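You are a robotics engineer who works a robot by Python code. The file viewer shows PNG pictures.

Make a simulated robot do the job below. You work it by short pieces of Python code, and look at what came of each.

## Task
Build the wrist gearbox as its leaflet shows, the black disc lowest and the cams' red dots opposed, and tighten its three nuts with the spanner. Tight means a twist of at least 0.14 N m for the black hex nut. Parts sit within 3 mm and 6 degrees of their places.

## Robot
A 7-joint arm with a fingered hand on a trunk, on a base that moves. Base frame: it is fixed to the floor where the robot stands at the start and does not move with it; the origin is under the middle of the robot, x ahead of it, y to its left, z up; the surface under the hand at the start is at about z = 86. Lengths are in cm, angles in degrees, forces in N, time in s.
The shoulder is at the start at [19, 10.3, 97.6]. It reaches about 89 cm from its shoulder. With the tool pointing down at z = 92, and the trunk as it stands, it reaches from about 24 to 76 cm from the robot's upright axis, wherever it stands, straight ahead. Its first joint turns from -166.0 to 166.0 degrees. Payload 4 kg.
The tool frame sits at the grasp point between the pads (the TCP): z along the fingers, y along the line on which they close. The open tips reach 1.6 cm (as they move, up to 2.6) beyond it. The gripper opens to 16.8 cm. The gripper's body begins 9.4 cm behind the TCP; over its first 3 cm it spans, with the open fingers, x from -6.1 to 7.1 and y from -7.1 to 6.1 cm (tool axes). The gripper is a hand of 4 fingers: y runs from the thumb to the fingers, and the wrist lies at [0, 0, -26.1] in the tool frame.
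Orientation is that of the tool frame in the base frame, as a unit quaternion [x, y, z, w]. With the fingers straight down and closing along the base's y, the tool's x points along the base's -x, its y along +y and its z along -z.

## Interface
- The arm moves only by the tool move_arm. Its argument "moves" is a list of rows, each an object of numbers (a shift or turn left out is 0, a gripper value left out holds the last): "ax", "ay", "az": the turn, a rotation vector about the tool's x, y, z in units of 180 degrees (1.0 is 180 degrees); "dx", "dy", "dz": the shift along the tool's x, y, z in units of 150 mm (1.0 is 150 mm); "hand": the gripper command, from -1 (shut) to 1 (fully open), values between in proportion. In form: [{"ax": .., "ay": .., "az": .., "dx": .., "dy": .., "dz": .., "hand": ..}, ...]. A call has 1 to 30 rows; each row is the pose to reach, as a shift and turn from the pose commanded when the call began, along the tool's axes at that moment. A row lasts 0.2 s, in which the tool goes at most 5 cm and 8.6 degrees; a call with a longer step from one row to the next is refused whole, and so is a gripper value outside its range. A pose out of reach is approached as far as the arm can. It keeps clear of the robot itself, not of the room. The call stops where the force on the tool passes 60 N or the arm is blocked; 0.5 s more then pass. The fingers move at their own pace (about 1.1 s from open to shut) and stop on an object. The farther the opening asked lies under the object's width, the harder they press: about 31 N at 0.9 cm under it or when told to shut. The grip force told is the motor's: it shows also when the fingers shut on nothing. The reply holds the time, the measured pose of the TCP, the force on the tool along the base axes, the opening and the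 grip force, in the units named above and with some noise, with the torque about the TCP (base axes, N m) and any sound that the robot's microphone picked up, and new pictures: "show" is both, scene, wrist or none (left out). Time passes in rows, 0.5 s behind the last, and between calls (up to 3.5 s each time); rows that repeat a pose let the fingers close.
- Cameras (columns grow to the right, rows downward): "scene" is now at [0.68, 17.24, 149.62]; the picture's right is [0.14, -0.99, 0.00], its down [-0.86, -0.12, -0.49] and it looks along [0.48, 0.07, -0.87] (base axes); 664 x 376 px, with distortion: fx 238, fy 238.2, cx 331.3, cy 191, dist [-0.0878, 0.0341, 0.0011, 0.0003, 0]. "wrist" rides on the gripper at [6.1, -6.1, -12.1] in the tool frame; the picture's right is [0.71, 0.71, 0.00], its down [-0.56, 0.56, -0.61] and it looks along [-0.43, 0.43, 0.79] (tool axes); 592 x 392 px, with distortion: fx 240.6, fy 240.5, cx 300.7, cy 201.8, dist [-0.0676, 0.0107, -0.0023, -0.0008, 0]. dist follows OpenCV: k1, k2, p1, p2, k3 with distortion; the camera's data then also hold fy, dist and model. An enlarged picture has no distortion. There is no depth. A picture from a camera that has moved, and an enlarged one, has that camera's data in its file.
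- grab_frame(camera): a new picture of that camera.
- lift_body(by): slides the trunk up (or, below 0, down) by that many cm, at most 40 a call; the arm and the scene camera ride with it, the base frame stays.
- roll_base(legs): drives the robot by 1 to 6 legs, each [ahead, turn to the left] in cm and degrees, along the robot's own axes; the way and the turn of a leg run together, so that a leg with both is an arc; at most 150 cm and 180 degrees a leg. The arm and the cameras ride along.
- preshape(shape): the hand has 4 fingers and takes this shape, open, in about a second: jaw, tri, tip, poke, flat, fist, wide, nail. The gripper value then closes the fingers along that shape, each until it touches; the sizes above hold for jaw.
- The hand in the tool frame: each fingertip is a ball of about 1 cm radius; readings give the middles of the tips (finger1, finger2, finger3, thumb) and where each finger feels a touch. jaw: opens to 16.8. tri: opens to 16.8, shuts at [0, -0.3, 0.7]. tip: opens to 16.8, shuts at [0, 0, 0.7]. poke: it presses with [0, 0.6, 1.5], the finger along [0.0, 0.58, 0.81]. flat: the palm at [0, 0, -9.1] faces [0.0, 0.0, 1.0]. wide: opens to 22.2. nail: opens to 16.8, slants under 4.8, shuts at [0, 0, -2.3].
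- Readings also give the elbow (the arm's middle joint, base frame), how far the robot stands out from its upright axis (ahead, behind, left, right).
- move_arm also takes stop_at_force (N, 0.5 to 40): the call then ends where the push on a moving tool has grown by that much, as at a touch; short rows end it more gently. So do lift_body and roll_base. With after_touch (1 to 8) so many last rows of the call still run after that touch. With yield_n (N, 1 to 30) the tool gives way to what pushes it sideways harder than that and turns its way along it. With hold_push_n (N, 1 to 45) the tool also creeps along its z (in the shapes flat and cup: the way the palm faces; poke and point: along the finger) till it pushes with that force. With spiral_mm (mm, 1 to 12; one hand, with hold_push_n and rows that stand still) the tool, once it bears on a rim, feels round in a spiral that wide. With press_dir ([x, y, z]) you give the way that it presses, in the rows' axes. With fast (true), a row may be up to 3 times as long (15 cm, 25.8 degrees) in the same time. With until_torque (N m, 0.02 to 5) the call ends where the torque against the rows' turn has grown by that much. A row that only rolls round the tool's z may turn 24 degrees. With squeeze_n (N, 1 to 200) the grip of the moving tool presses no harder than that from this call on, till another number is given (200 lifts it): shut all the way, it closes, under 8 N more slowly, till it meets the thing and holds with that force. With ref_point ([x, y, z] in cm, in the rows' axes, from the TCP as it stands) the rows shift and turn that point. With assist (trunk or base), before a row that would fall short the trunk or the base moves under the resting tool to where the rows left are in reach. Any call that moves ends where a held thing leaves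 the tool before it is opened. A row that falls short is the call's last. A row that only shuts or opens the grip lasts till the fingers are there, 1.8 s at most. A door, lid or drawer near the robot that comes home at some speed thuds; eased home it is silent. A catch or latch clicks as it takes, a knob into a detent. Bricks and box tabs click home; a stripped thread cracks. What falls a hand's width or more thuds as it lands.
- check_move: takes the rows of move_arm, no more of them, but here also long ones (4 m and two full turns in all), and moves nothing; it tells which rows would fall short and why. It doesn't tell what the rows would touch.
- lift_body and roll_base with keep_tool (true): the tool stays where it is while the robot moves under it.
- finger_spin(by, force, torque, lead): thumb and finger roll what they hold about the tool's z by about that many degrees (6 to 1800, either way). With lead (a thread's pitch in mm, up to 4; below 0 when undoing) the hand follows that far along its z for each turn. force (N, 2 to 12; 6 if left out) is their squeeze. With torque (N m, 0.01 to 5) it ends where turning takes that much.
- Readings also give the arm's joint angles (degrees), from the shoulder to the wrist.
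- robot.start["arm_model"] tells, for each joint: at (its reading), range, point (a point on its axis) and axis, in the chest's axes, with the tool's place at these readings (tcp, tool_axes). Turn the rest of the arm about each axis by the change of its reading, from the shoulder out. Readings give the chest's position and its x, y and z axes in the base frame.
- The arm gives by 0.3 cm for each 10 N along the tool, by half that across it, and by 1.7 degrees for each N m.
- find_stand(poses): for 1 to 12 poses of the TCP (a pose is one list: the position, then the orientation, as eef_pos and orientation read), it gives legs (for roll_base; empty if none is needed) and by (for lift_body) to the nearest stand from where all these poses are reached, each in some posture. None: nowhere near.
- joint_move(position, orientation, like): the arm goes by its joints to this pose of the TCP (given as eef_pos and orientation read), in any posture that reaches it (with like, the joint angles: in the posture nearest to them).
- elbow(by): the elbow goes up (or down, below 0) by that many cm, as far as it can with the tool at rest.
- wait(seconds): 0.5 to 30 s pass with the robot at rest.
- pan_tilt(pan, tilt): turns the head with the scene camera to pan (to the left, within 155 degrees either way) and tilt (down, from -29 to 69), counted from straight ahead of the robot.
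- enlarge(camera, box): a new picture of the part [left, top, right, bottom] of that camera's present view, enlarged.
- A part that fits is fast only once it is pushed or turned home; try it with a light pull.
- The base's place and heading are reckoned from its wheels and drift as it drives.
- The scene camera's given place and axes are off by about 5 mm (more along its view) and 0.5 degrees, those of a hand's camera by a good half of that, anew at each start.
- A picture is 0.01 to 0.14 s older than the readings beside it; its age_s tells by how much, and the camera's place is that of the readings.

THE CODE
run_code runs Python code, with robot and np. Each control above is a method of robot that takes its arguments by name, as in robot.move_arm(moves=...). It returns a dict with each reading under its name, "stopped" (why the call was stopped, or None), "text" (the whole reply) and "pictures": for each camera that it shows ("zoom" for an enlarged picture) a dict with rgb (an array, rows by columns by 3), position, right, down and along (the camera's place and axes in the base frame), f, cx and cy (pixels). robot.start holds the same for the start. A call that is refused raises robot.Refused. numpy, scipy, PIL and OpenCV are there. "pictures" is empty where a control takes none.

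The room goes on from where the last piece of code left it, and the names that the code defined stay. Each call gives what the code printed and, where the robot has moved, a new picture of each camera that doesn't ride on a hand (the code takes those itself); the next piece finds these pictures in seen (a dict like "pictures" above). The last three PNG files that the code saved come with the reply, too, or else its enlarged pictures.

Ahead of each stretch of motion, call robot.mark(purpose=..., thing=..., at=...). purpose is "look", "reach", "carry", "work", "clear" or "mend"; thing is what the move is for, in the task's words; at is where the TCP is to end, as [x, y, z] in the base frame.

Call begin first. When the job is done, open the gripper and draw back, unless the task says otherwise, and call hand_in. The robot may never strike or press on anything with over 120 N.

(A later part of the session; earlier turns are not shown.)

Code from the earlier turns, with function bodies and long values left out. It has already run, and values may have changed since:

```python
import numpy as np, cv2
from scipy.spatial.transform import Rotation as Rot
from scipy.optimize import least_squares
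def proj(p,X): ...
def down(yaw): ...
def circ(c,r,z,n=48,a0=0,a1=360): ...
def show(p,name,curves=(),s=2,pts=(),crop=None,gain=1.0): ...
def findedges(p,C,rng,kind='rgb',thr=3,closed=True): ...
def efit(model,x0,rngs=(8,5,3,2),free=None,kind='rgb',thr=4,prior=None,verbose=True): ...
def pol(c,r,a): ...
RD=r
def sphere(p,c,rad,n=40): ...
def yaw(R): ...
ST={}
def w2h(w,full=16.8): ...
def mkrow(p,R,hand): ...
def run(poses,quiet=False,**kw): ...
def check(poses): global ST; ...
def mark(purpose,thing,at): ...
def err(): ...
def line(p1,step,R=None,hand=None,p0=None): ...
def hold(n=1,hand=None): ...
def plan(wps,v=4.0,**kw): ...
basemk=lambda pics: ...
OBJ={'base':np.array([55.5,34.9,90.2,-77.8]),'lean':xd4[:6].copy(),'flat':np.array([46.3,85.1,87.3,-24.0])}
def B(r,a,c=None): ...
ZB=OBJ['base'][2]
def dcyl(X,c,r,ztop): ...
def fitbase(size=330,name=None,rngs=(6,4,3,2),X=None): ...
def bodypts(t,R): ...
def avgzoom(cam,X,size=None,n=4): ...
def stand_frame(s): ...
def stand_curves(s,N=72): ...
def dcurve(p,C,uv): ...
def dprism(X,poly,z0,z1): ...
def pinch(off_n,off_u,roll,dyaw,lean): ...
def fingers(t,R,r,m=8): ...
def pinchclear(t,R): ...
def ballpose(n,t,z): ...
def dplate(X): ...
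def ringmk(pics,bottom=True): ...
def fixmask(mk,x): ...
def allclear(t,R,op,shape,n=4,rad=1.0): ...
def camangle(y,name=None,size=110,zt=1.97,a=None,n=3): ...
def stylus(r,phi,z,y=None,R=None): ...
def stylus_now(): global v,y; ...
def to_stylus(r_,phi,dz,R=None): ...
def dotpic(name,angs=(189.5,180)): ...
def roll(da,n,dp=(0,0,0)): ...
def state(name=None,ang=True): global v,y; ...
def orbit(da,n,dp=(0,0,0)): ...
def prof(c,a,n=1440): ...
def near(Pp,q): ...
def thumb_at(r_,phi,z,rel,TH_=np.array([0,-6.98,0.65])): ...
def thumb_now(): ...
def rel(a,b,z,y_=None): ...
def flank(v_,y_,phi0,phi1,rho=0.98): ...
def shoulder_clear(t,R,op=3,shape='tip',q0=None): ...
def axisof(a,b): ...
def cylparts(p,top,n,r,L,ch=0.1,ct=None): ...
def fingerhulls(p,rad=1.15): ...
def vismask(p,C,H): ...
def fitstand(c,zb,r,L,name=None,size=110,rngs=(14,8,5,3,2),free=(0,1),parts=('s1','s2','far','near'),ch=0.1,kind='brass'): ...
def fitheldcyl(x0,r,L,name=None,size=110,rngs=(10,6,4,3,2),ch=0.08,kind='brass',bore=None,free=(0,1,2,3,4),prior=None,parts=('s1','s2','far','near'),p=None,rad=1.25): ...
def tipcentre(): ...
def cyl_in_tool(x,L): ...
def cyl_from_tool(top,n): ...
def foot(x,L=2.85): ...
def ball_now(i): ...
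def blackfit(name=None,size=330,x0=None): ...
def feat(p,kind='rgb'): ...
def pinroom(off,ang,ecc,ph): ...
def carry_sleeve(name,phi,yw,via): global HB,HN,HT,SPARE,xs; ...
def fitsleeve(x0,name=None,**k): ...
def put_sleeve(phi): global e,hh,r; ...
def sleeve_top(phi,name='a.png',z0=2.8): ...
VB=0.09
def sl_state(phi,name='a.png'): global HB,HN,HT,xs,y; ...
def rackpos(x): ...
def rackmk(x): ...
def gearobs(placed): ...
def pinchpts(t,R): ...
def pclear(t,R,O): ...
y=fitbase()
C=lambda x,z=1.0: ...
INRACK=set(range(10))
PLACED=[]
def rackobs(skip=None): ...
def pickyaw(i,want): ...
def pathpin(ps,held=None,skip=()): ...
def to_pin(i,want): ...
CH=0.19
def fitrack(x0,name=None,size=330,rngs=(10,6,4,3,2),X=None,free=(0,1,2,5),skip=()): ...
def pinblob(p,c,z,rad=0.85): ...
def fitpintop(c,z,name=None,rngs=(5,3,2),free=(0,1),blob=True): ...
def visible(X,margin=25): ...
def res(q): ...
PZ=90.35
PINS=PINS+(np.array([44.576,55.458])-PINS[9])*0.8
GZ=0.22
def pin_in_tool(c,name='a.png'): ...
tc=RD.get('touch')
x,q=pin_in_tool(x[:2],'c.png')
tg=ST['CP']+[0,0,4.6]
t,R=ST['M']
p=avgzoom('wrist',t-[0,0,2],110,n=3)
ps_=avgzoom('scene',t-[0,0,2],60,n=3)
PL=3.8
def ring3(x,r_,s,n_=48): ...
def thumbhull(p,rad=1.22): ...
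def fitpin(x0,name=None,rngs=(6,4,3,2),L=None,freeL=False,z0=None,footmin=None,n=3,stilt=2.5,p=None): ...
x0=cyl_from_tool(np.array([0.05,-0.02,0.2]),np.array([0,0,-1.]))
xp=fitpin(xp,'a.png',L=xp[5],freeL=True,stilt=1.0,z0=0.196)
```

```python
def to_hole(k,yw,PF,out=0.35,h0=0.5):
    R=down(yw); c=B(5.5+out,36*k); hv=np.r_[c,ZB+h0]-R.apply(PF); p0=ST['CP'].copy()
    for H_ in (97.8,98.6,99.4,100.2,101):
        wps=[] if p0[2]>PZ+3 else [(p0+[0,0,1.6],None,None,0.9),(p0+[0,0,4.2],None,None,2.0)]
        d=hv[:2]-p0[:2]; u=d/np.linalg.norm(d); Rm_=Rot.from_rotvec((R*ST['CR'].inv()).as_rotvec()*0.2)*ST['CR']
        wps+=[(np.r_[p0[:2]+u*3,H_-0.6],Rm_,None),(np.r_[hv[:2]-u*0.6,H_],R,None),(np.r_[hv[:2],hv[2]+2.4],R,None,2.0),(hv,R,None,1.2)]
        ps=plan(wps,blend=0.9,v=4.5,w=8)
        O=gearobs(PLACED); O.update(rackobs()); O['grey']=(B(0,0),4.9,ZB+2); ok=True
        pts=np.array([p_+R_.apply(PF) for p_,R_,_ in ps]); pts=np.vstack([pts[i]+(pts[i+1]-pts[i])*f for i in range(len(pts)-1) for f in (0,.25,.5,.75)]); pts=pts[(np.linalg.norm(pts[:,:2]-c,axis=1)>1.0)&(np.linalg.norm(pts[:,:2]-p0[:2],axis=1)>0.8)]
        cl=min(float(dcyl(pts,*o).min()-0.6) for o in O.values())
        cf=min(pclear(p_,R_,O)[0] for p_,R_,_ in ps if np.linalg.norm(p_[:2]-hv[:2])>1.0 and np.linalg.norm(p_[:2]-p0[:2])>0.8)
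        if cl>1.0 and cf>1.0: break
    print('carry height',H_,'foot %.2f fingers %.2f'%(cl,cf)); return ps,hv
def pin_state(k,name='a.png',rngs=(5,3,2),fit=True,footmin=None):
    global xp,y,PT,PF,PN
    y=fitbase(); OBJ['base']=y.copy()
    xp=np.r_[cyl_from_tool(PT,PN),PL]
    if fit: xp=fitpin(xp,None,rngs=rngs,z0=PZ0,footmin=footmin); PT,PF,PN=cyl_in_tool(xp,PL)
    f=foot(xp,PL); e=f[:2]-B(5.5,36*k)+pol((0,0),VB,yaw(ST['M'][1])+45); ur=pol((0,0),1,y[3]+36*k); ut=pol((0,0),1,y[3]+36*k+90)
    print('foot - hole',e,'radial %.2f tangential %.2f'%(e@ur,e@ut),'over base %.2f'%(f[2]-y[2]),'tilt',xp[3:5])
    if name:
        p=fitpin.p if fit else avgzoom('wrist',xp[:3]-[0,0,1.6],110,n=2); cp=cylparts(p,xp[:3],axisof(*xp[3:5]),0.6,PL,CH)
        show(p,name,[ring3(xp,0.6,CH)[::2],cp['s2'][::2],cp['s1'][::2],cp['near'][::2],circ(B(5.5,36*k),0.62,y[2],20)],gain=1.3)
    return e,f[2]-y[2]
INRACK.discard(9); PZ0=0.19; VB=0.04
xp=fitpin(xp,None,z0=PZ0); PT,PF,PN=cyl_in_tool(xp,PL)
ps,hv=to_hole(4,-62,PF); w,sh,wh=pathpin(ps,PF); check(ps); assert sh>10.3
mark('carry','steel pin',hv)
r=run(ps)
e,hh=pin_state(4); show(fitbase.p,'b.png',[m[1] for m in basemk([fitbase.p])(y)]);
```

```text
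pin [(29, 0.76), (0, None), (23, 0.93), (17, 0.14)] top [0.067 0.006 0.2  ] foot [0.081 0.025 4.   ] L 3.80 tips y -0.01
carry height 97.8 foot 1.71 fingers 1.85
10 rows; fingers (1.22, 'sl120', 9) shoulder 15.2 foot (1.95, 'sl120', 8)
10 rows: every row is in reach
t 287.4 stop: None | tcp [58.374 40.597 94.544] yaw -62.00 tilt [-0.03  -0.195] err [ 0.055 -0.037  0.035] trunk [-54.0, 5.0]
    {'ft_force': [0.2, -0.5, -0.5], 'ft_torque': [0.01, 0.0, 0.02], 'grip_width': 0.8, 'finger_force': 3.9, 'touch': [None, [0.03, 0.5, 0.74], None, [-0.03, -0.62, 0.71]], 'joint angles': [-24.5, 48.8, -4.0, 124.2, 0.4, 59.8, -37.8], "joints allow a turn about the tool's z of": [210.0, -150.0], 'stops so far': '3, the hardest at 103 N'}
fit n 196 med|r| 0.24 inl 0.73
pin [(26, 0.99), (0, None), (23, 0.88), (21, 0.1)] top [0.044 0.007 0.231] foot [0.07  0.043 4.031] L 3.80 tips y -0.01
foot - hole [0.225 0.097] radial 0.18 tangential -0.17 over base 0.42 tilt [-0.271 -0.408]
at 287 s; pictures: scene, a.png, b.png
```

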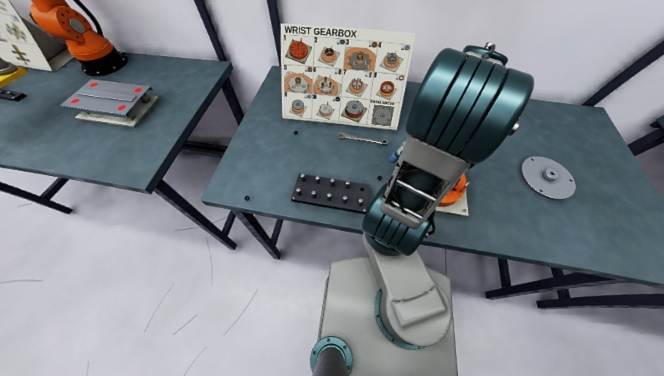

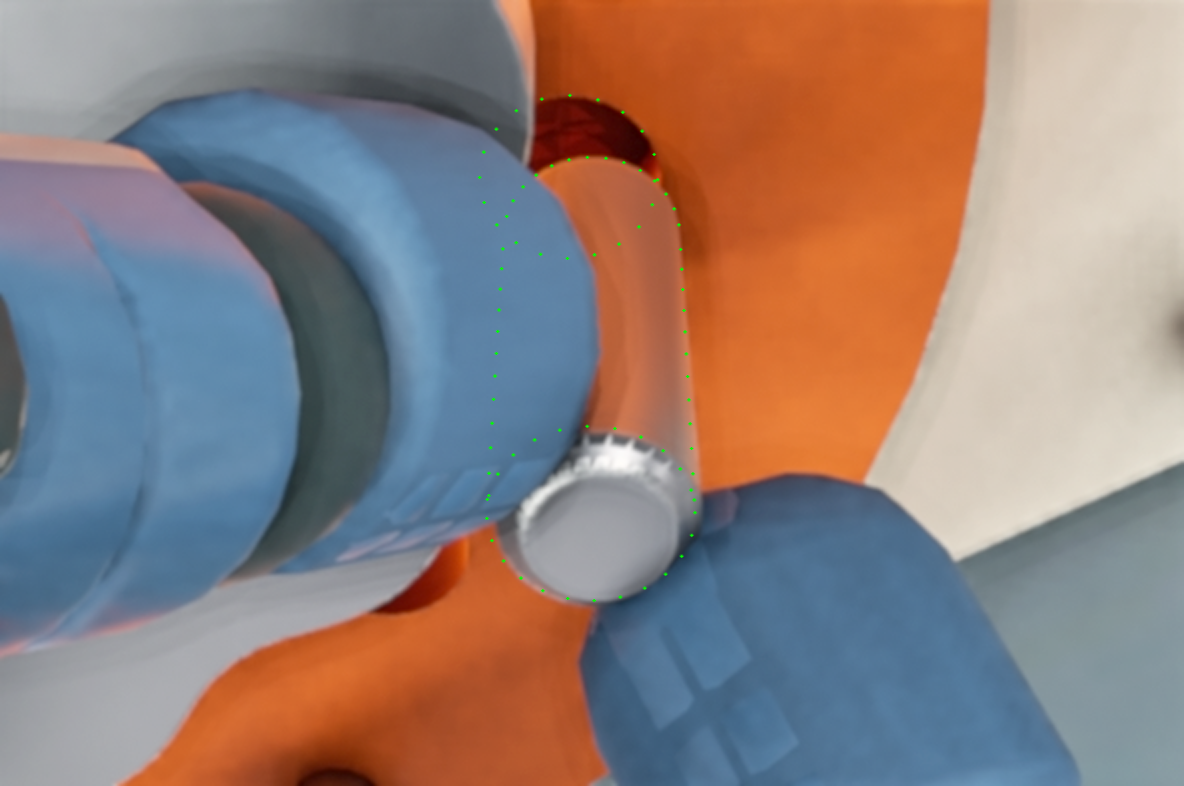

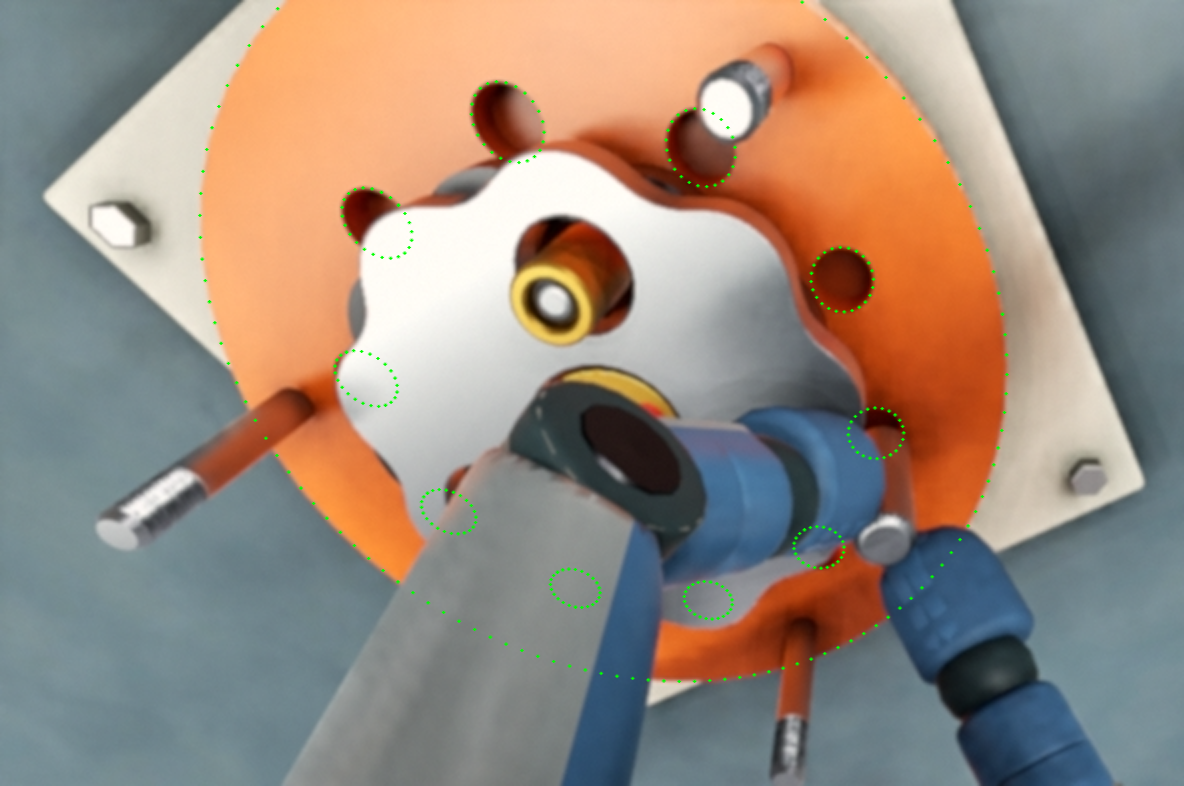

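```python
def put_pin(k,zmin=3.80,tol=0.11,bias=0.02):
    global e,hh,r
    ur=pol((0,0),bias,y[3]+36*k)
    tg=ST['CP']+np.r_[ur-e,-(hh-0.17)]
    mark('carry','steel pin',tg-[0,0,0.42])
    r=run(line(tg,0.25),quiet=True); e,hh=pin_state(k,'c.png')
    if np.hypot(*(e-ur))>tol: return False
    p0=ST['CP'].copy(); dz=(ST['M'][0][2]-y[2])-zmin; p1=p0+np.r_[(ur-e)*0.8,-0.12]; p2=p1.copy(); p2[2]=p0[2]-dz
    r=run([(p1,ST['CR'],None)]+line(p2,0.2,p0=p1),stop_at_force=5)
    e,hh=pin_state(k,footmin=y[2]+0.05); print('tcp over base %.2f'%(ST['M'][0][2]-y[2])); return True
print(put_pin(4))
```

```text
fit n 189 med|r| 0.22 inl 0.75
pin [(26, 0.83), (0, None), (23, 0.95), (19, 0.13)] top [0.038 0.    0.236] foot [0.067 0.049 4.036] L 3.80 tips y -0.01
foot - hole [0.002 0.028] radial 0.03 tangential 0.01 over base 0.08 tilt [-0.394 -0.487]
t 288.9 stop: None | tcp [58.274 40.495 93.867] yaw -62.01 tilt [-0.027 -0.244] err [ 0.168 -0.053 -0.077] trunk [-54.0, 5.0]
    {'ft_force': [0.3, -0.8, -0.8], 'ft_torque': [0.03, 0.0, 0.01], 'grip_width': 0.8, 'finger_force': 3.4, 'touch': [None, [-0.04, 0.5, 0.7], None, [0.02, -0.57, 0.69]], 'joint angles': [-24.5, 48.9, -3.7, 125.2, 0.4, 58.5, -37.9], "joints allow a turn about the tool's z of": [210.0, -150.0], 'stops so far': '3, the hardest at 103 N'}
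fit n 188 med|r| 0.25 inl 0.73
pin [(27, 0.3), (0, None), (23, 0.43), (0, None)] top [0.08  0.042 0.174] foot [ 0.192 -0.194  3.965] L 3.80 tips y -0.01
foot - hole [-0.181  0.061] radial -0.02 tangential 0.19 over base -0.14 tilt [3.968 0.42 ]
tcp over base 3.83
True
at 289 s; pictures: scene, c.png, a.png
```

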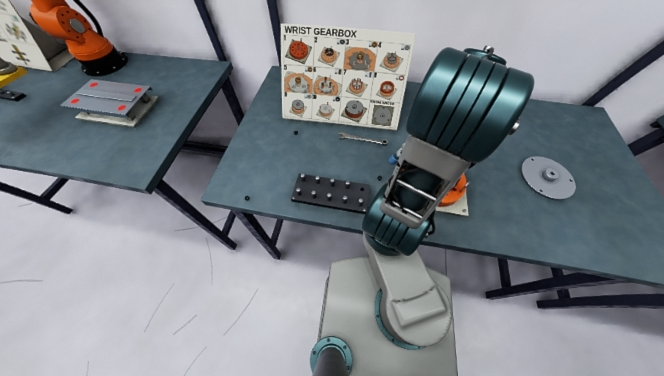

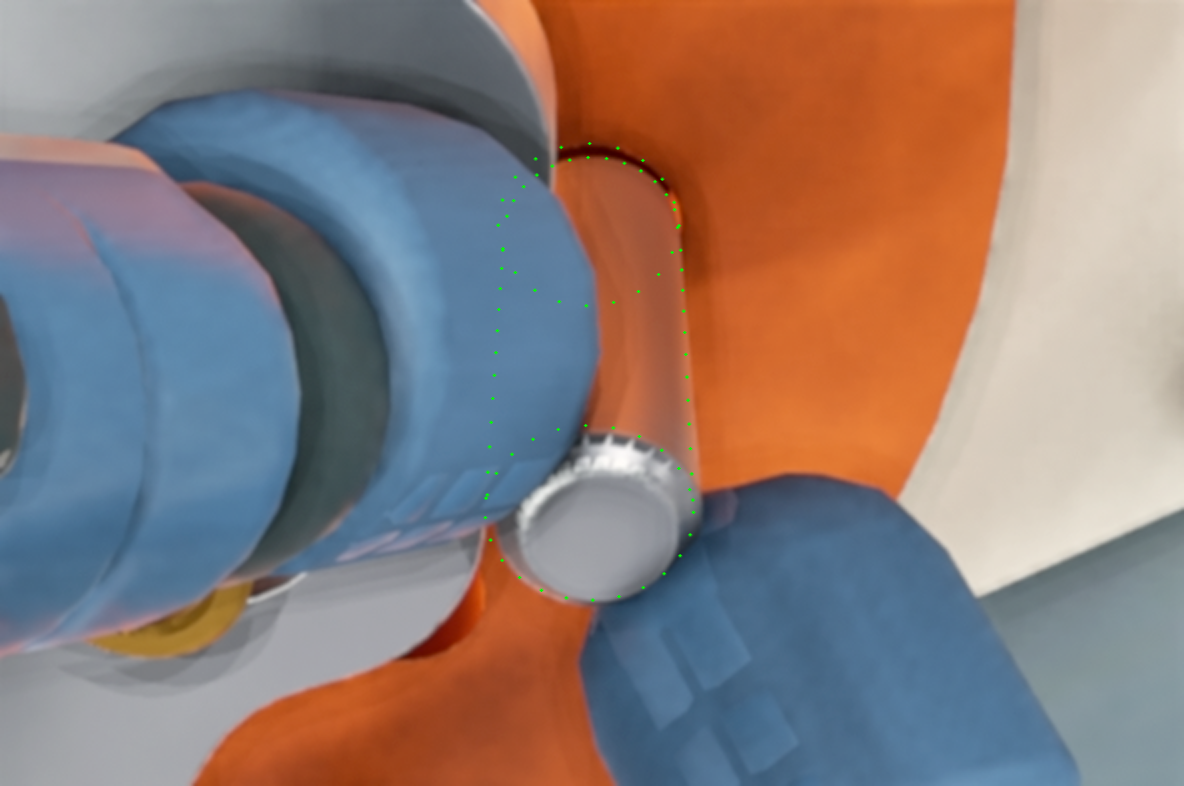

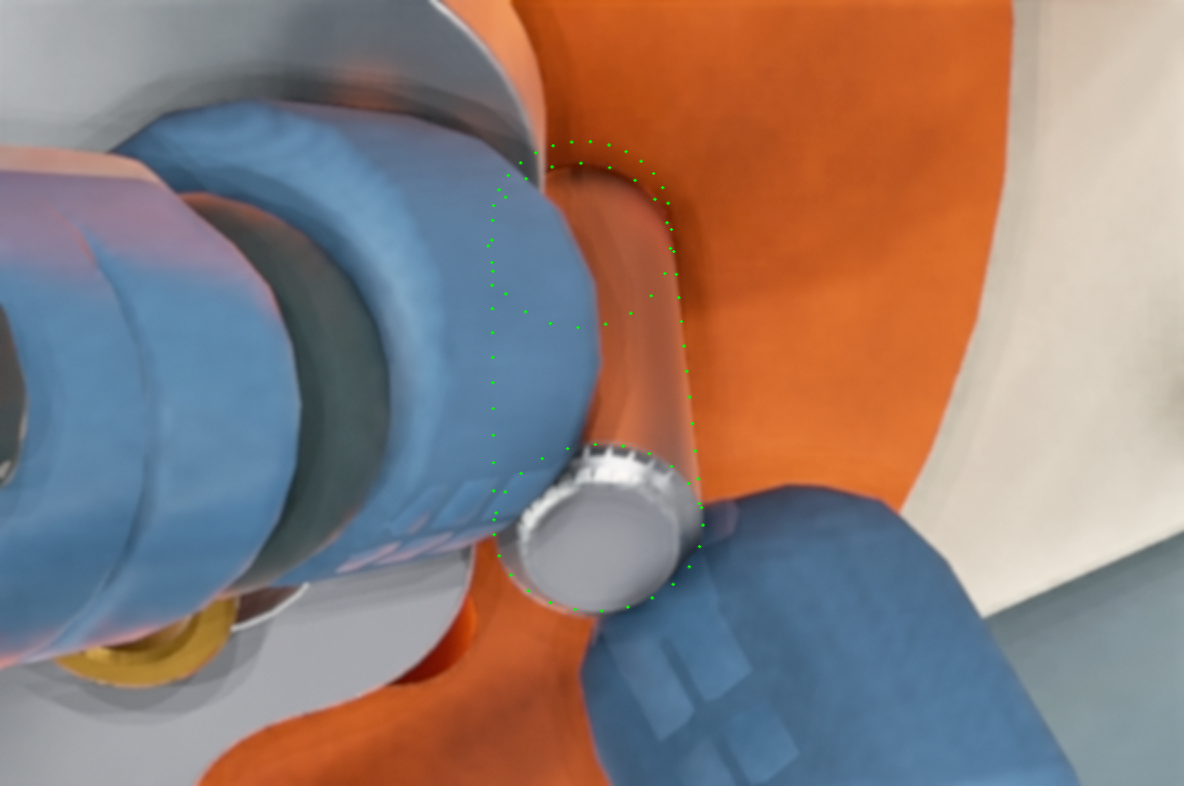

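```python
def pin_height(k,name='a.png'):
    "height of the top of a pin that stands in hole k"
    c=B(5.5,36*k); p=avgzoom('wrist',np.r_[c,y[2]+2.8],110,n=2); H=thumbhull(p)
    b=None
    best=[]
    for z in np.arange(2.5,4.2,0.04):
        C=circ(c,0.6,y[2]+z-CH,48); m=vismask(p,C,H); E,n_,ok=findedges(p,C,2,'rgb',2,True); rs=np.abs(((proj(p,C)-E)*n_).sum(1))
        best.append((np.sum((ok&m)*np.exp(-(rs/0.8)**2)),z))
    s,z=max(best); x=efit(lambda x:[(p,circ(x[:2],0.6,x[2]-CH,48),True,vismask(p,circ(c,0.6,y[2]+z-CH,48),H))],np.r_[c,y[2]+z],free=(0,1),rngs=(3,2),thr=1.5,verbose=False)
    print('pin',k,'top over base %.2f'%z,'score %.0f'%s,'off',x[:2]-c)
    if name: show(p,name,[circ(c,0.6,y[2]+2.8-CH,48)],gain=1.3)
    return z
def release_pin(k,name='a.png',up=2.6):
    global r,y
    p0=ST['CP'].copy(); R=ST['CR']; mark('clear','steel pin',p0+[0,0,up])
    r=run([(p0,R,w2h(1.9)),(p0+[0,0,0.15],R,None),(p0+[0,0,1.0],R,None),(p0+[0,0,up],R,None)],squeeze_n=200)
    y=fitbase(); OBJ['base']=y.copy(); z=pin_height(k,name); return z
z=release_pin(4); print(RD['fingertips'])
```

```text
t 290.8 stop: None | tcp [58.196 40.406 96.532] yaw -62.05 tilt [ 0.088 -0.214] err [ 0.09  -0.142 -0.012] trunk [-54.0, 5.0]
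    {'ft_force': [-0.6, -0.3, -0.1], 'ft_torque': [-0.01, 0.01, -0.03], 'grip_width': 1.83, 'finger_force': 0.0, 'joint angles': [-24.1, 48.4, -6.1, 122.2, 0.5, 63.9, -37.8], "joints allow a turn about the tool's z of": [210.0, -150.0], 'stops so far': '3, the hardest at 103 N'}
fit n 220 med|r| 0.26 inl 0.73
pin 4 top over base 2.90 score 20 off [ 0.01  -0.007]
[[12.44, 0.12, -1.17], [0.01, 1.87, 0.72], [-12.38, 0.0, -1.17], [-0.03, -1.8, 0.75]]
at 291 s; pictures: scene, a.png
```

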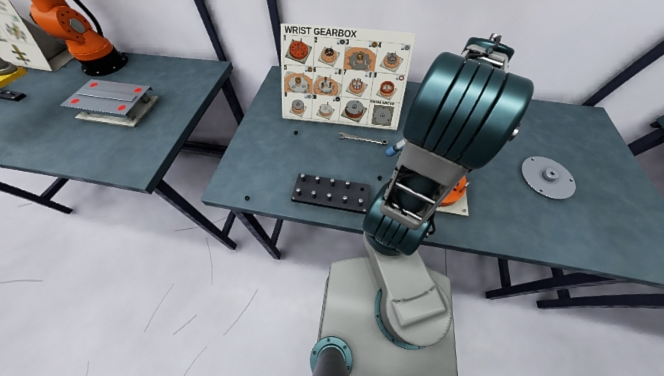

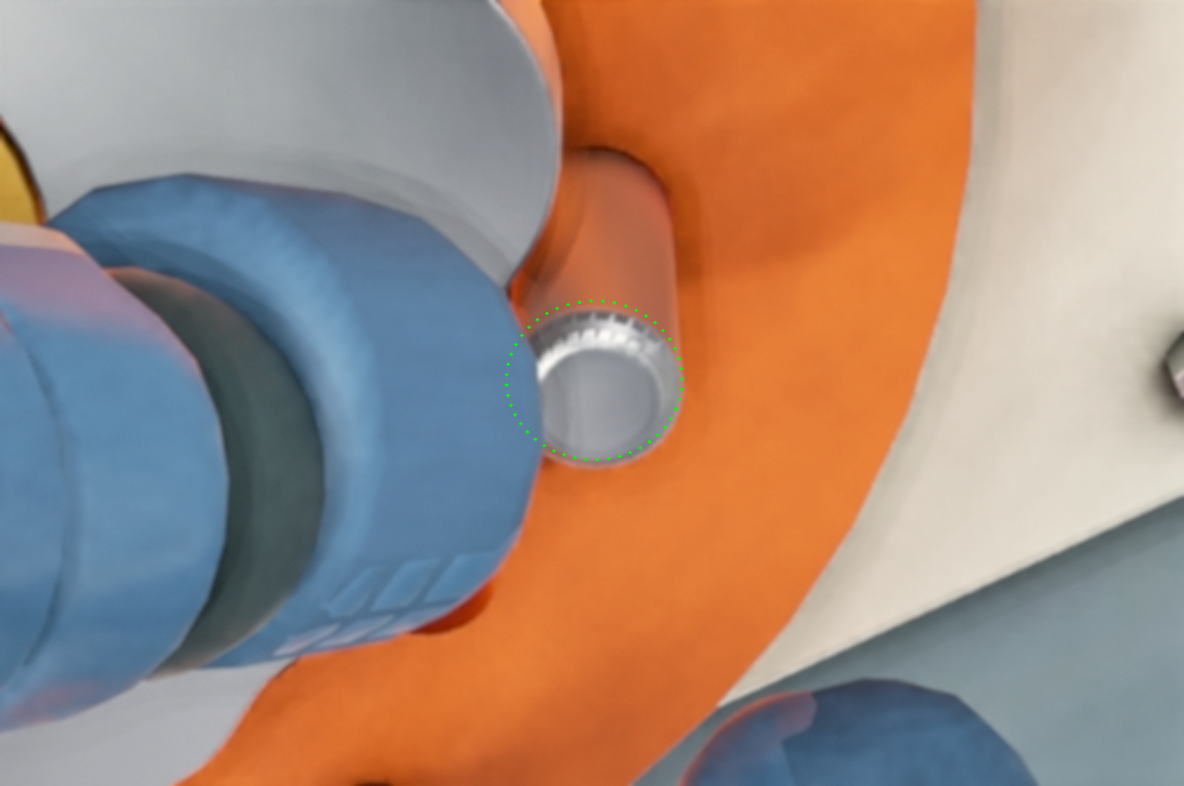

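```python
PLACED.append(4)
def pick_pin(i,want):
    global r,x,q,xp,PT,PF,PN,PZ0,ps,hv
    ps,hv=to_pin(i,want); w,sh,_=pathpin(ps); txt=robot.check_move(moves=[mkrow(*q_) for q_ in ps[:30]])['text'].split('\n')[0]; print(txt)
    assert w>0.25 and sh>10.3 and 'every row' in txt
    mark('reach','steel pin',hv-[0,0,2.4])
    r=run(ps,quiet=True); assert not r['stopped']
    x=fitpintop(PINS[i],PZ,None); x1=fitpintop(x[:2],PZ,None,free=(0,1,2),blob=False,rngs=(3,2,1.5)); print('hover: pin',x[:2],x1[:3],fitpintop.q,'err',err())
    assert np.linalg.norm(x[:2]-PINS[i])<0.6
    zt=PZ+np.clip(x1[2]-PZ,-0.2,0.2)*0.5; cp=fitpintop.p['position']; c=cp[:2]+(x[:2]-cp[:2])*(zt-cp[2])/(PZ-cp[2])
    tg=np.r_[c,zt+GZ]-err()*[0.8,0.8,0.6]
    r=run(plan([(tg,None,None,1.5)]),quiet=True); assert not r['stopped']
    x,q=pin_in_tool(c,'b.png')
    return np.hypot(q[0],q[1]-tipcentre()[1])<0.2 and 0.02<q[2]<0.36 and fitpintop.q[1]<0.5
def lift_pin(i,k,yw):
    global r,xp,PT,PF,PN,PZ0,ps,hv,e,hh
    r=run(hold(1,-1.0),squeeze_n=4,quiet=True); tc=RD.get('touch'); assert tc and tc[1] and tc[3] and RD['grip_width']>0.4,RD
    INRACK.discard(i); PZ0=float(q[2])
    t,R=ST['M']; PT=np.array([q[0],tipcentre()[1],q[2]]); PN=np.array([0,0,-1.]); PF=PT+[0,0,PL]
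    ps,hv=to_hole(k,yw,PF); w,sh,wh=pathpin(ps,PF); assert sh>10.3 and w>0.1
    mark('carry','steel pin',hv)
    r=run(ps); assert not r['stopped']
    e,hh=pin_state(k,rngs=(9,5,3,2))
ok=pick_pin(8,-140); print(ok)
if ok: lift_pin(8,5,-148)
```

```text
pick yaw -136 1.1 13.4
13 rows; fingers (1.1, 'p8', 12) shoulder 13.4 foot None
every row is in reach
hover: pin [43.594 59.708] [43.605 59.602 90.185] (35, 0.27123081397470256) err [ 0.114 -0.052 -0.026]
pin top [43.48  59.524 89.999] (28, 1.0473980893777934) in tool [-0.031  0.02   0.409] tips [[0.02, 2.1, 0.73], [0.01, -2.22, 0.68]]
False
at 295 s; pictures: scene, b.png
```

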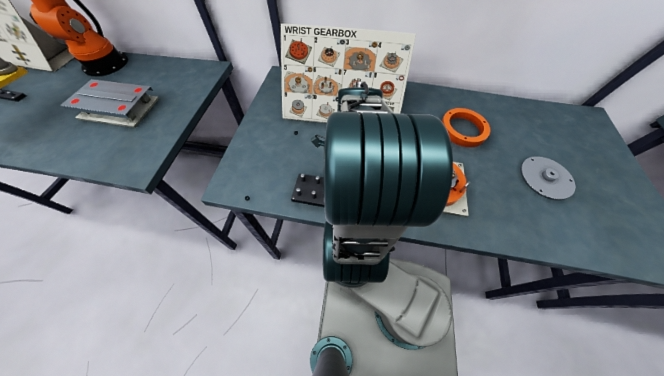

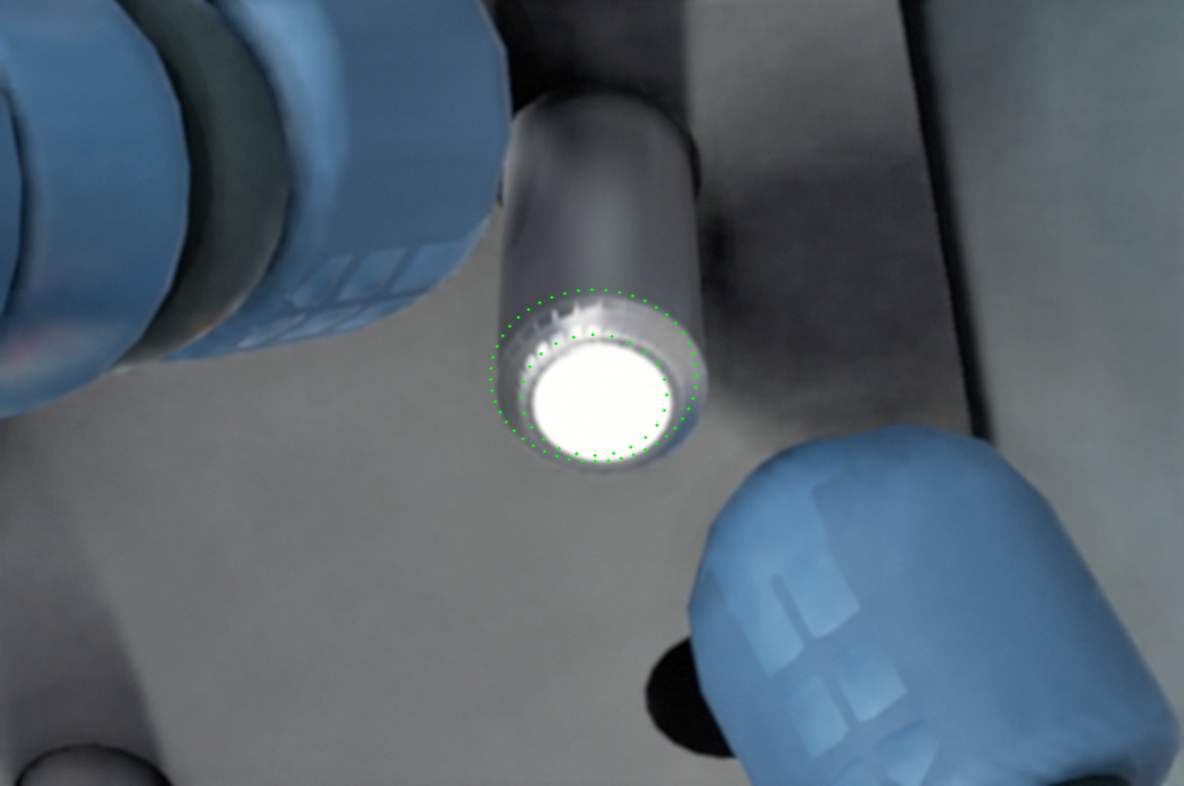

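```python
def fitpintop(c,z,name=None,rngs=(6,4,3,2),free=(0,1),blob=True,sz=0.12):
    p=avgzoom('wrist',np.r_[c[:2],z-0.8],110,n=2); H=fingerhulls(p,1.15); c=np.array(c[:2],float)
    if blob:
        for i in range(2):
            b=pinblob(p,c,z-0.05)
            if b is not None: c=b
    def cv(x):
        cp=cylparts(p,x[:3],np.array([0,0,1.]),0.6,2.62+CH,CH); return [(p,circ(x[:2],0.6,x[2]-CH,48),True),(p,circ(x[:2],0.41,x[2],24),True),(p,cp['s1'],False),(p,cp['s2'],False),(p,cp['near'][::2],False)]
    x0=np.r_[c,z]; ms=[vismask(p,m[1],H) for m in cv(x0)]; mk=lambda x:[m+(k,) for m,k in zip(cv(x),ms)]
    x=efit(mk,x0,free=free,rngs=rngs,thr=1.0,verbose=False,prior=(lambda x:np.array([(x[2]-z)/sz*0.3]*4)) if 2 in free else None)
    rs=np.concatenate([np.abs(((proj(p,m[1])-E)*n).sum(1))[ok] for m,(E,n,ok) in zip(mk(x),efit.last)]); fitpintop.q=(len(rs),round(float(np.median(rs)),2)); fitpintop.p=p
    if name: show(p,name,[m[1][m[3]] for m in mk(x)],gain=1.2)
    return x
x,q=pin_in_tool(x[:2],'b.png'); print(ST['M'][0],err(),RD['joint angles'])
```

```text
pin top [43.523 59.664 90.317] (113, 0.29) in tool [ 0.096 -0.049  0.091] tips [[0.02, 2.1, 0.73], [0.01, -2.22, 0.68]]
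[43.488 59.563 90.408] [-0.014 -0.139 -0.094] [-62.9, 56.4, -8.5, 138.2, 0.3, 50.4, 67.0]
at 295 s; pictures: b.png
```

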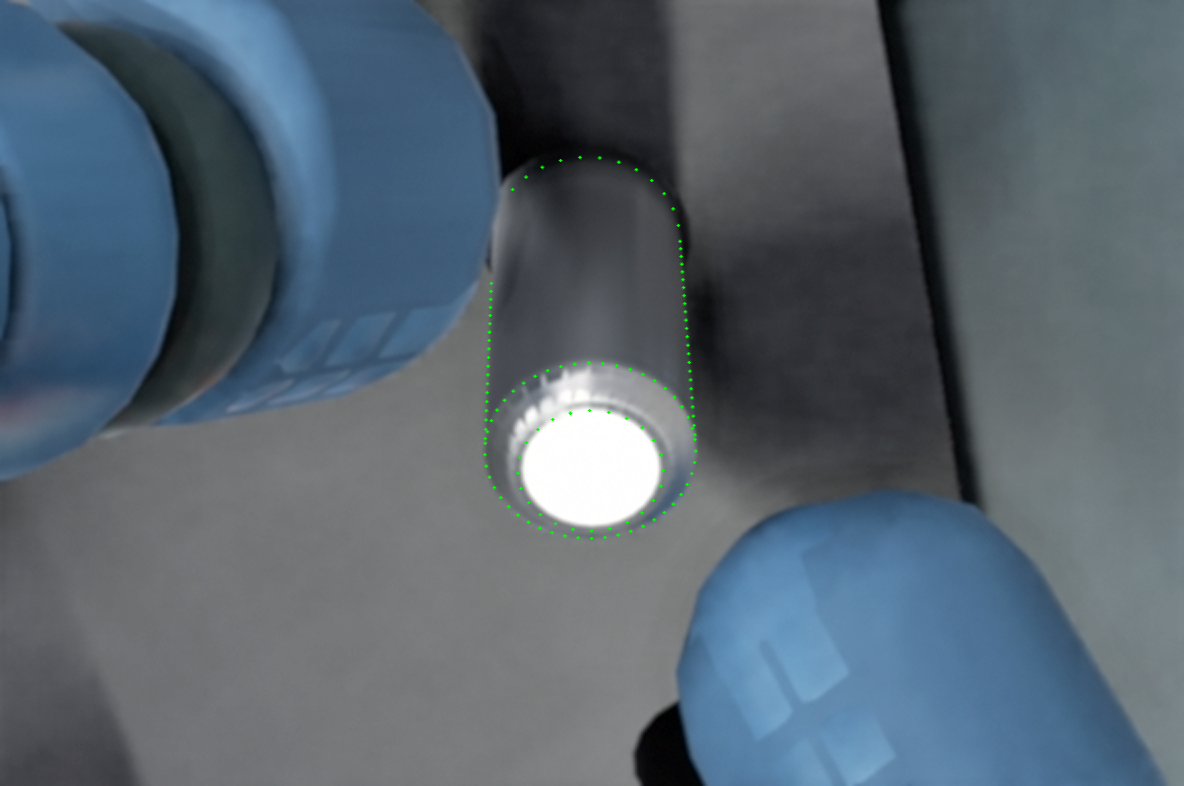

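```python
def lift_pin(i,k,yw):
    global r,xp,PT,PF,PN,PZ0,ps,hv,e,hh,q
    t0,R=ST['M']; d=np.array([q[0]-0.03,q[1]-tipcentre()[1],q[2]-0.22]); d=np.where(np.abs(d)>0.06,d,0)
    r=run([(ST['CP']+R.apply(d),ST['CR'],-1.0)]+([(ST['CP']+R.apply(d),ST['CR'],-1.0)] if d.any() else []),squeeze_n=4,quiet=True)
    for n in range(2):
        tc=RD.get('touch')
        if tc and tc[1] and tc[3] and RD['finger_force']>2.5: break
        r=run(hold(1,-1.0),quiet=True)
    tc=RD.get('touch'); assert tc and tc[1] and tc[3] and RD['grip_width']>0.4,RD
    INRACK.discard(i); q=q-d; PZ0=float(q[2]); print('held',RD['grip_width'],tc)
    t,R=ST['M']; PT=np.array([q[0],tipcentre()[1],q[2]]); PN=np.array([0,0,-1.]); PF=PT+[0,0,PL]
    ps,hv=to_hole(k,yw,PF); w,sh,wh=pathpin(ps,PF); assert sh>10.3 and w>0.1
    mark('carry','steel pin',hv)
    r=run(ps); assert not r['stopped']
    e,hh=pin_state(k,rngs=(9,5,3,2))
lift_pin(8,5,-148)
```

```text
held 0.42 [None, [0.01, 0.64, 0.65], None, [0.0, -0.68, 0.82]]
carry height 97.8 foot 1.89 fingers 2.49
13 rows; fingers (1.31, 'pin4', 12) shoulder 13.4 foot (2.32, 'pin4', 11)
t 298.8 stop: None | tcp [54.695 41.067 94.463] yaw -147.93 tilt [ 0.075 -0.31 ] err [ 0.09  -0.124 -0.067] trunk [-54.0, 5.0]
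    {'ft_force': [-0.2, 0.2, -0.1], 'ft_torque': [0.01, -0.03, -0.01], 'grip_width': 0.63, 'finger_force': 4.2, 'touch': [None, [-0.06, 0.55, 0.65], None, [-0.03, -0.48, 0.77]], 'joint angles': [-35.0, 63.0, -6.5, 126.8, 0.4, 59.6, 44.5], "joints allow a turn about the tool's z of": [130.0, -230.0], 'stops so far': '3, the hardest at 103 N'}
fit n 210 med|r| 0.21 inl 0.76
pin [(28, 0.34), (0, None), (24, 0.17), (20, 0.06)] top [0.096 0.146 0.146] foot [ 0.111 -0.058  3.94 ] L 3.80 tips y 0.04
foot - hole [0.071 0.513] radial 0.49 tangential -0.18 over base 0.57 tilt [ 1.364 -2.429]
at 299 s; pictures: scene, a.png
```

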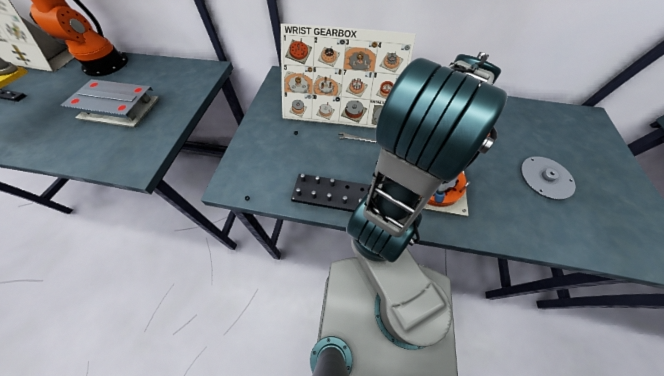

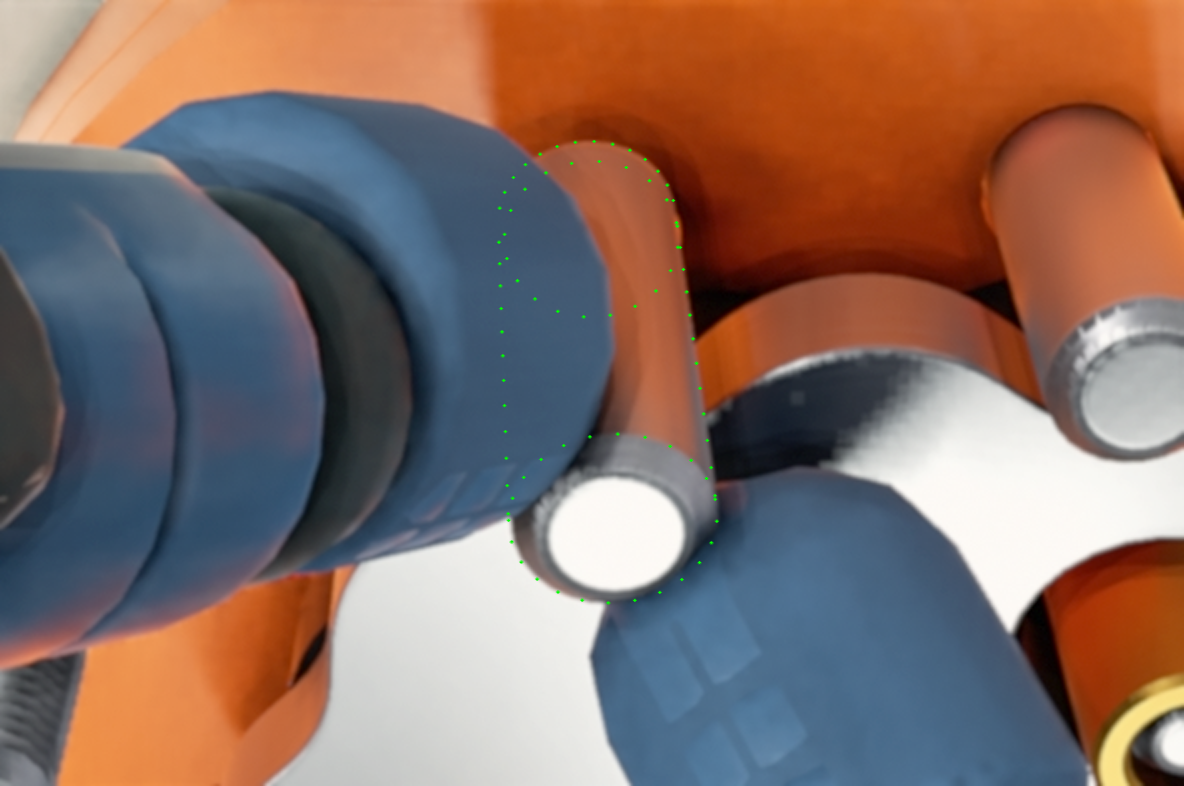

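```python
def upright(x,gain=0.85,dead=1.0):
    n=axisof(*x[3:5]); rv=np.cross(n,[0,0,1.]); return Rot.from_rotvec(rv*gain) if np.degrees(np.linalg.norm(rv))>dead else Rot.identity()
def aim_pin(k,h1=0.17,bias=0.02,name='c.png'):
    global e,hh,r
    ur=pol((0,0),bias,y[3]+36*k); D=upright(xp); f=foot(xp,PL); t=ST['M'][0]
    tg=ST['CP']+(f+D.apply(t-f)-t)+np.r_[ur-e,-(hh-h1)]; R1=D*ST['CR']; n=max(1,int(np.ceil(np.linalg.norm(tg-ST['CP'])/0.3)))
    ps=[(ST['CP']+(tg-ST['CP'])*np.array([min(1,(i+1.5)/n)]*2+[(i+1)/n]),Rot.from_rotvec(D.as_rotvec()*(i+1)/n)*ST['CR'],None) for i in range(n)]
    mark('carry','steel pin',tg-[0,0,0.4])
    r=run(ps,quiet=True); e,hh=pin_state(k,name); return np.hypot(*(e-ur))
def sink_pin(k,zmin=3.78,bias=0.02):
    global e,hh,r,PT
    ur=pol((0,0),bias,y[3]+36*k); p0=ST['CP'].copy(); dz=(ST['M'][0][2]-y[2])-zmin; p1=p0+np.r_[(ur-e)*0.8,-0.1]; p2=p1.copy(); p2[2]=p0[2]-dz
    r=run([(p1,ST['CR'],None)]+line(p2,0.2,p0=p1),stop_at_force=5)
    e,hh=pin_state(k,fit=False); print('tcp over base %.2f'%(ST['M'][0][2]-y[2]))
d=aim_pin(5); print(d)
if d<0.12: sink_pin(5)
```

```text
fit n 200 med|r| 0.20 inl 0.81
pin [(29, 0.15), (0, None), (22, 0.22), (20, 0.14)] top [0.089 0.158 0.165] foot [ 0.1   -0.049  3.959] L 3.80 tips y 0.04
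foot - hole [-0.139 -0.009] radial 0.02 tangential 0.14 over base 0.09 tilt [ 0.159 -0.604]
0.13793297730485402
at 300 s; pictures: scene, c.png
```

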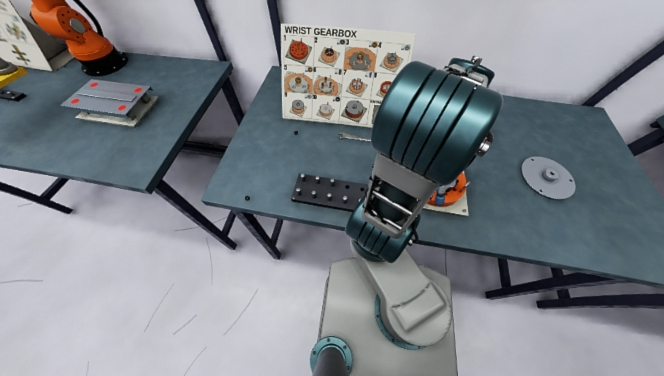

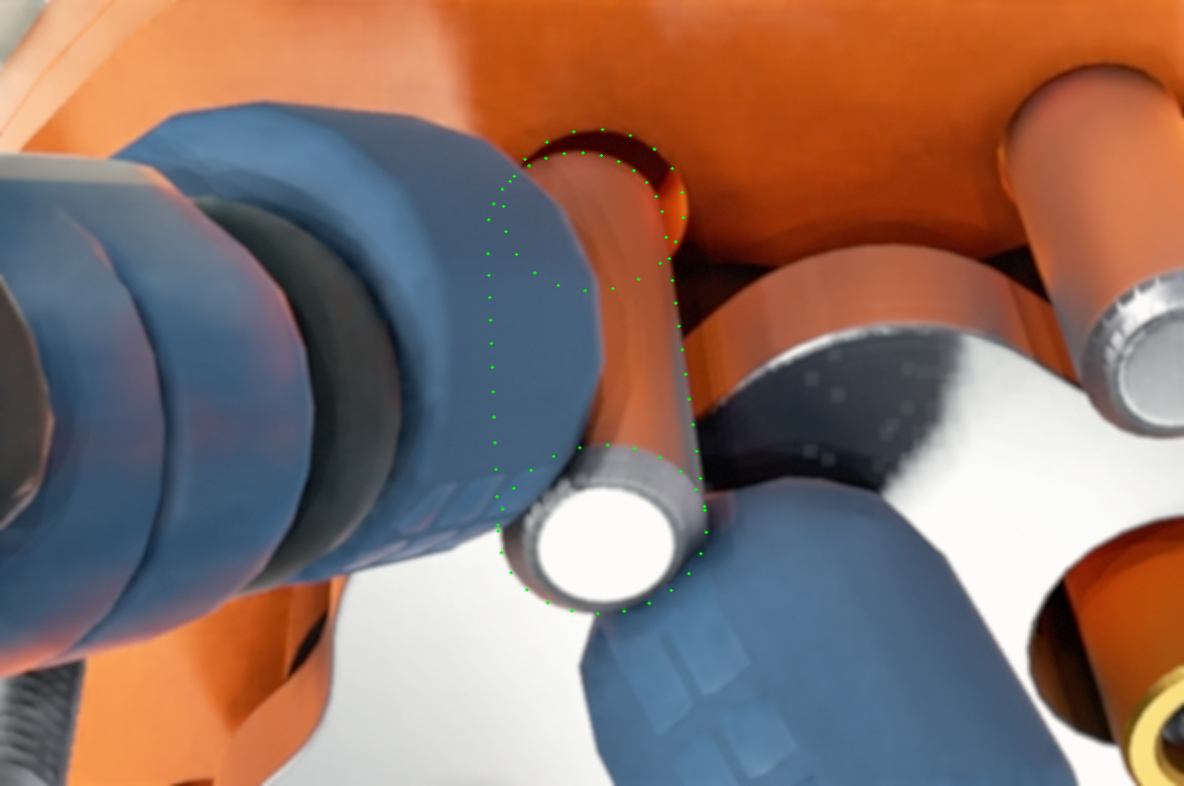

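```python
def sink_pin(k,zmin=3.78,bias=0.02):
    global e,hh,r,PT
    ur=pol((0,0),bias,y[3]+36*k); p0=ST['CP'].copy(); dz=(ST['M'][0][2]-y[2])-zmin; p1=p0+np.r_[(ur-e)*0.9,-0.1 if np.hypot(*(ur-e))<0.08 else 0]; p2=p1.copy(); p2[2]=p0[2]-dz
    mark('carry','steel pin',p2)
    r=run([(p1,ST['CR'],None)]+line(p2,0.2,p0=p1),stop_at_force=5)
    e,hh=pin_state(k,fit=False); print('tcp over base %.2f'%(ST['M'][0][2]-y[2]))
sink_pin(5)
```

```text
t 300.5 stop: None | tcp [54.546 40.789 93.882] yaw -147.98 tilt [ 1.36  -2.088] err [-0.026 -0.076  0.019] trunk [-54.0, 5.0]
    {'ft_force': [0.6, -0.8, -0.1], 'ft_torque': [0.02, -0.01, -0.02], 'grip_width': 0.63, 'finger_force': 4.0, 'touch': [None, [-0.07, 0.58, 0.76], None, [0.04, -0.49, 0.72]], 'joint angles': [-36.0, 62.8, -7.0, 128.9, 3.2, 56.2, 43.4], "joints allow a turn about the tool's z of": [130.0, -230.0], 'stops so far': '3, the hardest at 103 N'}
fit n 211 med|r| 0.22 inl 0.77
foot - hole [0.049 0.012] radial 0.00 tangential -0.05 over base -0.14 tilt [ 0.153 -0.646]
tcp over base 3.81
at 301 s; pictures: scene, a.png
```

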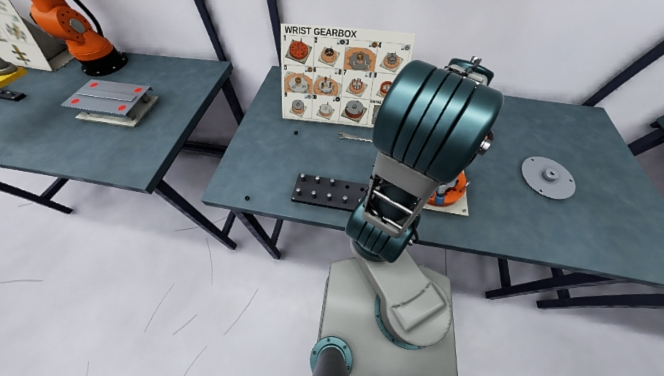

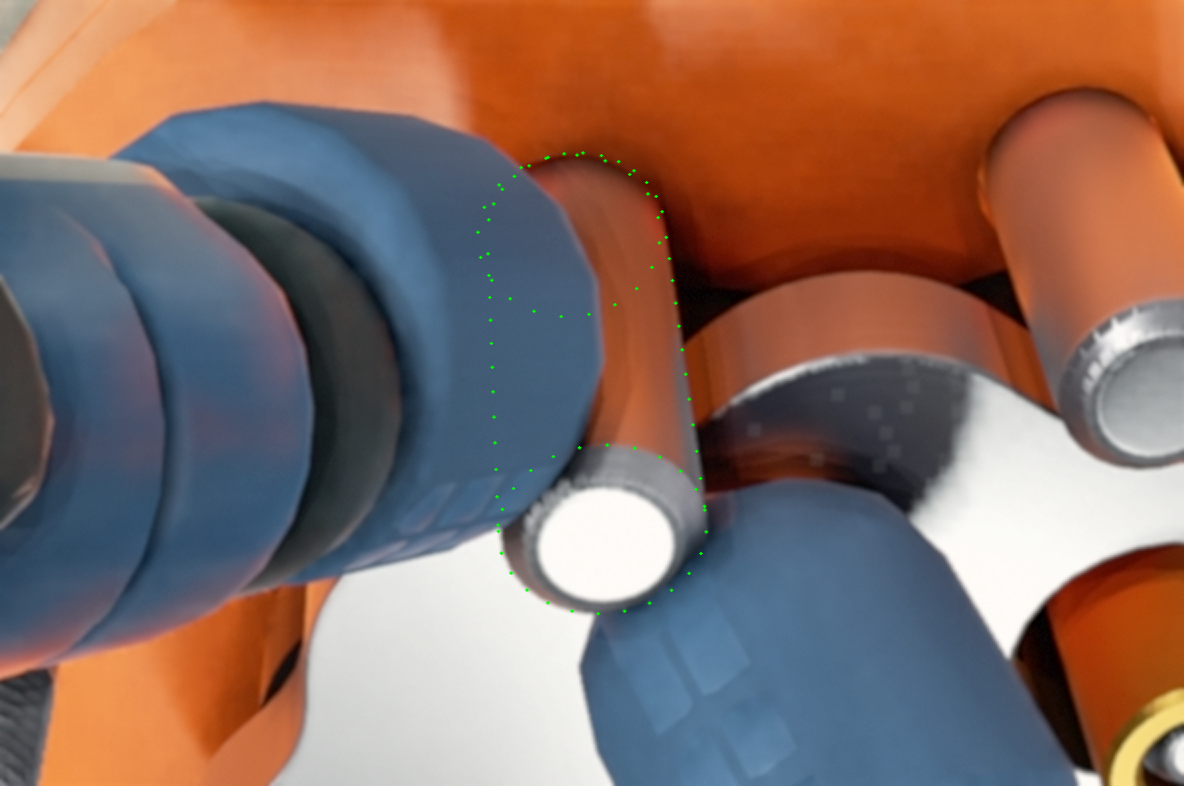

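```python
z=release_pin(5,'c.png')
if z<3.02:
    PLACED.append(5)
    ok=pick_pin(7,-120); print(ok)
    if ok: lift_pin(7,8,-100)
```

```text
t 302.4 stop: None | tcp [54.647 40.724 96.349] yaw -147.94 tilt [ 1.487 -2.155] err [ 0.076 -0.142 -0.114] trunk [-54.0, 5.0]
    {'ft_force': [0.3, -0.1, -0.5], 'ft_torque': [-0.01, 0.04, 0.01], 'grip_width': 1.83, 'finger_force': 0.1, 'joint angles': [-35.7, 62.3, -9.4, 125.8, 3.8, 61.7, 42.9], "joints allow a turn about the tool's z of": [130.0, -230.0], 'stops so far': '3, the hardest at 103 N'}
fit n 223 med|r| 0.18 inl 0.74
pin 5 top over base 2.86 score 12 off [-0.02   0.011]
pick yaw -124 1.28 15.4
10 rows; fingers (1.1, 'p7', 9) shoulder 15.0 foot None
every row is in reach
hover: pin [42.574 64.158] [42.593 64.083 90.203] (94, 0.44) err [-0.036 -0.016 -0.061]
pin top [42.586 64.132 90.328] (100, 0.29) in tool [-0.004 -0.11   0.216] tips [[0.01, 2.13, 0.71], [-0.02, -2.15, 0.7]]
True
held 0.52 [None, [0.08, 0.71, 0.65], None, [0.11, -0.57, 0.92]]
carry height 97.8 foot 1.18 fingers 1.25
15 rows; fingers (0.85, 'stud1', 14) shoulder 15.5 foot (1.39, 'stud1', 9)
t 310.2 stop: None | tcp [50.834 32.295 94.408] yaw -100.14 tilt [0.062 0.063] err [ 0.083 -0.055 -0.119] trunk [-54.0, 5.0]
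    {'ft_force': [-0.4, -0.3, 0.5], 'ft_torque': [-0.02, 0.0, 0.04], 'grip_width': 0.45, 'finger_force': 4.3, 'touch': [None, [0.05, 0.72, 0.66], None, [0.06, -0.45, 0.86]], 'joint angles': [-19.1, 65.2, -16.3, 136.3, -0.2, 60.1, -20.8], "joints allow a turn about the tool's z of": [190.0, -170.0], 'stops so far': '3, the hardest at 103 N'}
fit n 163 med|r| 0.45 inl 0.63
pin [(25, 1.32), (0, None), (17, 1.08), (20, 0.09)] top [0.108 0.139 0.142] foot [0.156 0.059 3.941] L 3.80 tips y 0.08
foot - hole [-0.215 -0.136] radial 0.25 tangential 0.01 over base 0.44 tilt [ 0.985 -0.985]
at 310 s; pictures: scene, c.png, b.png, a.png
```

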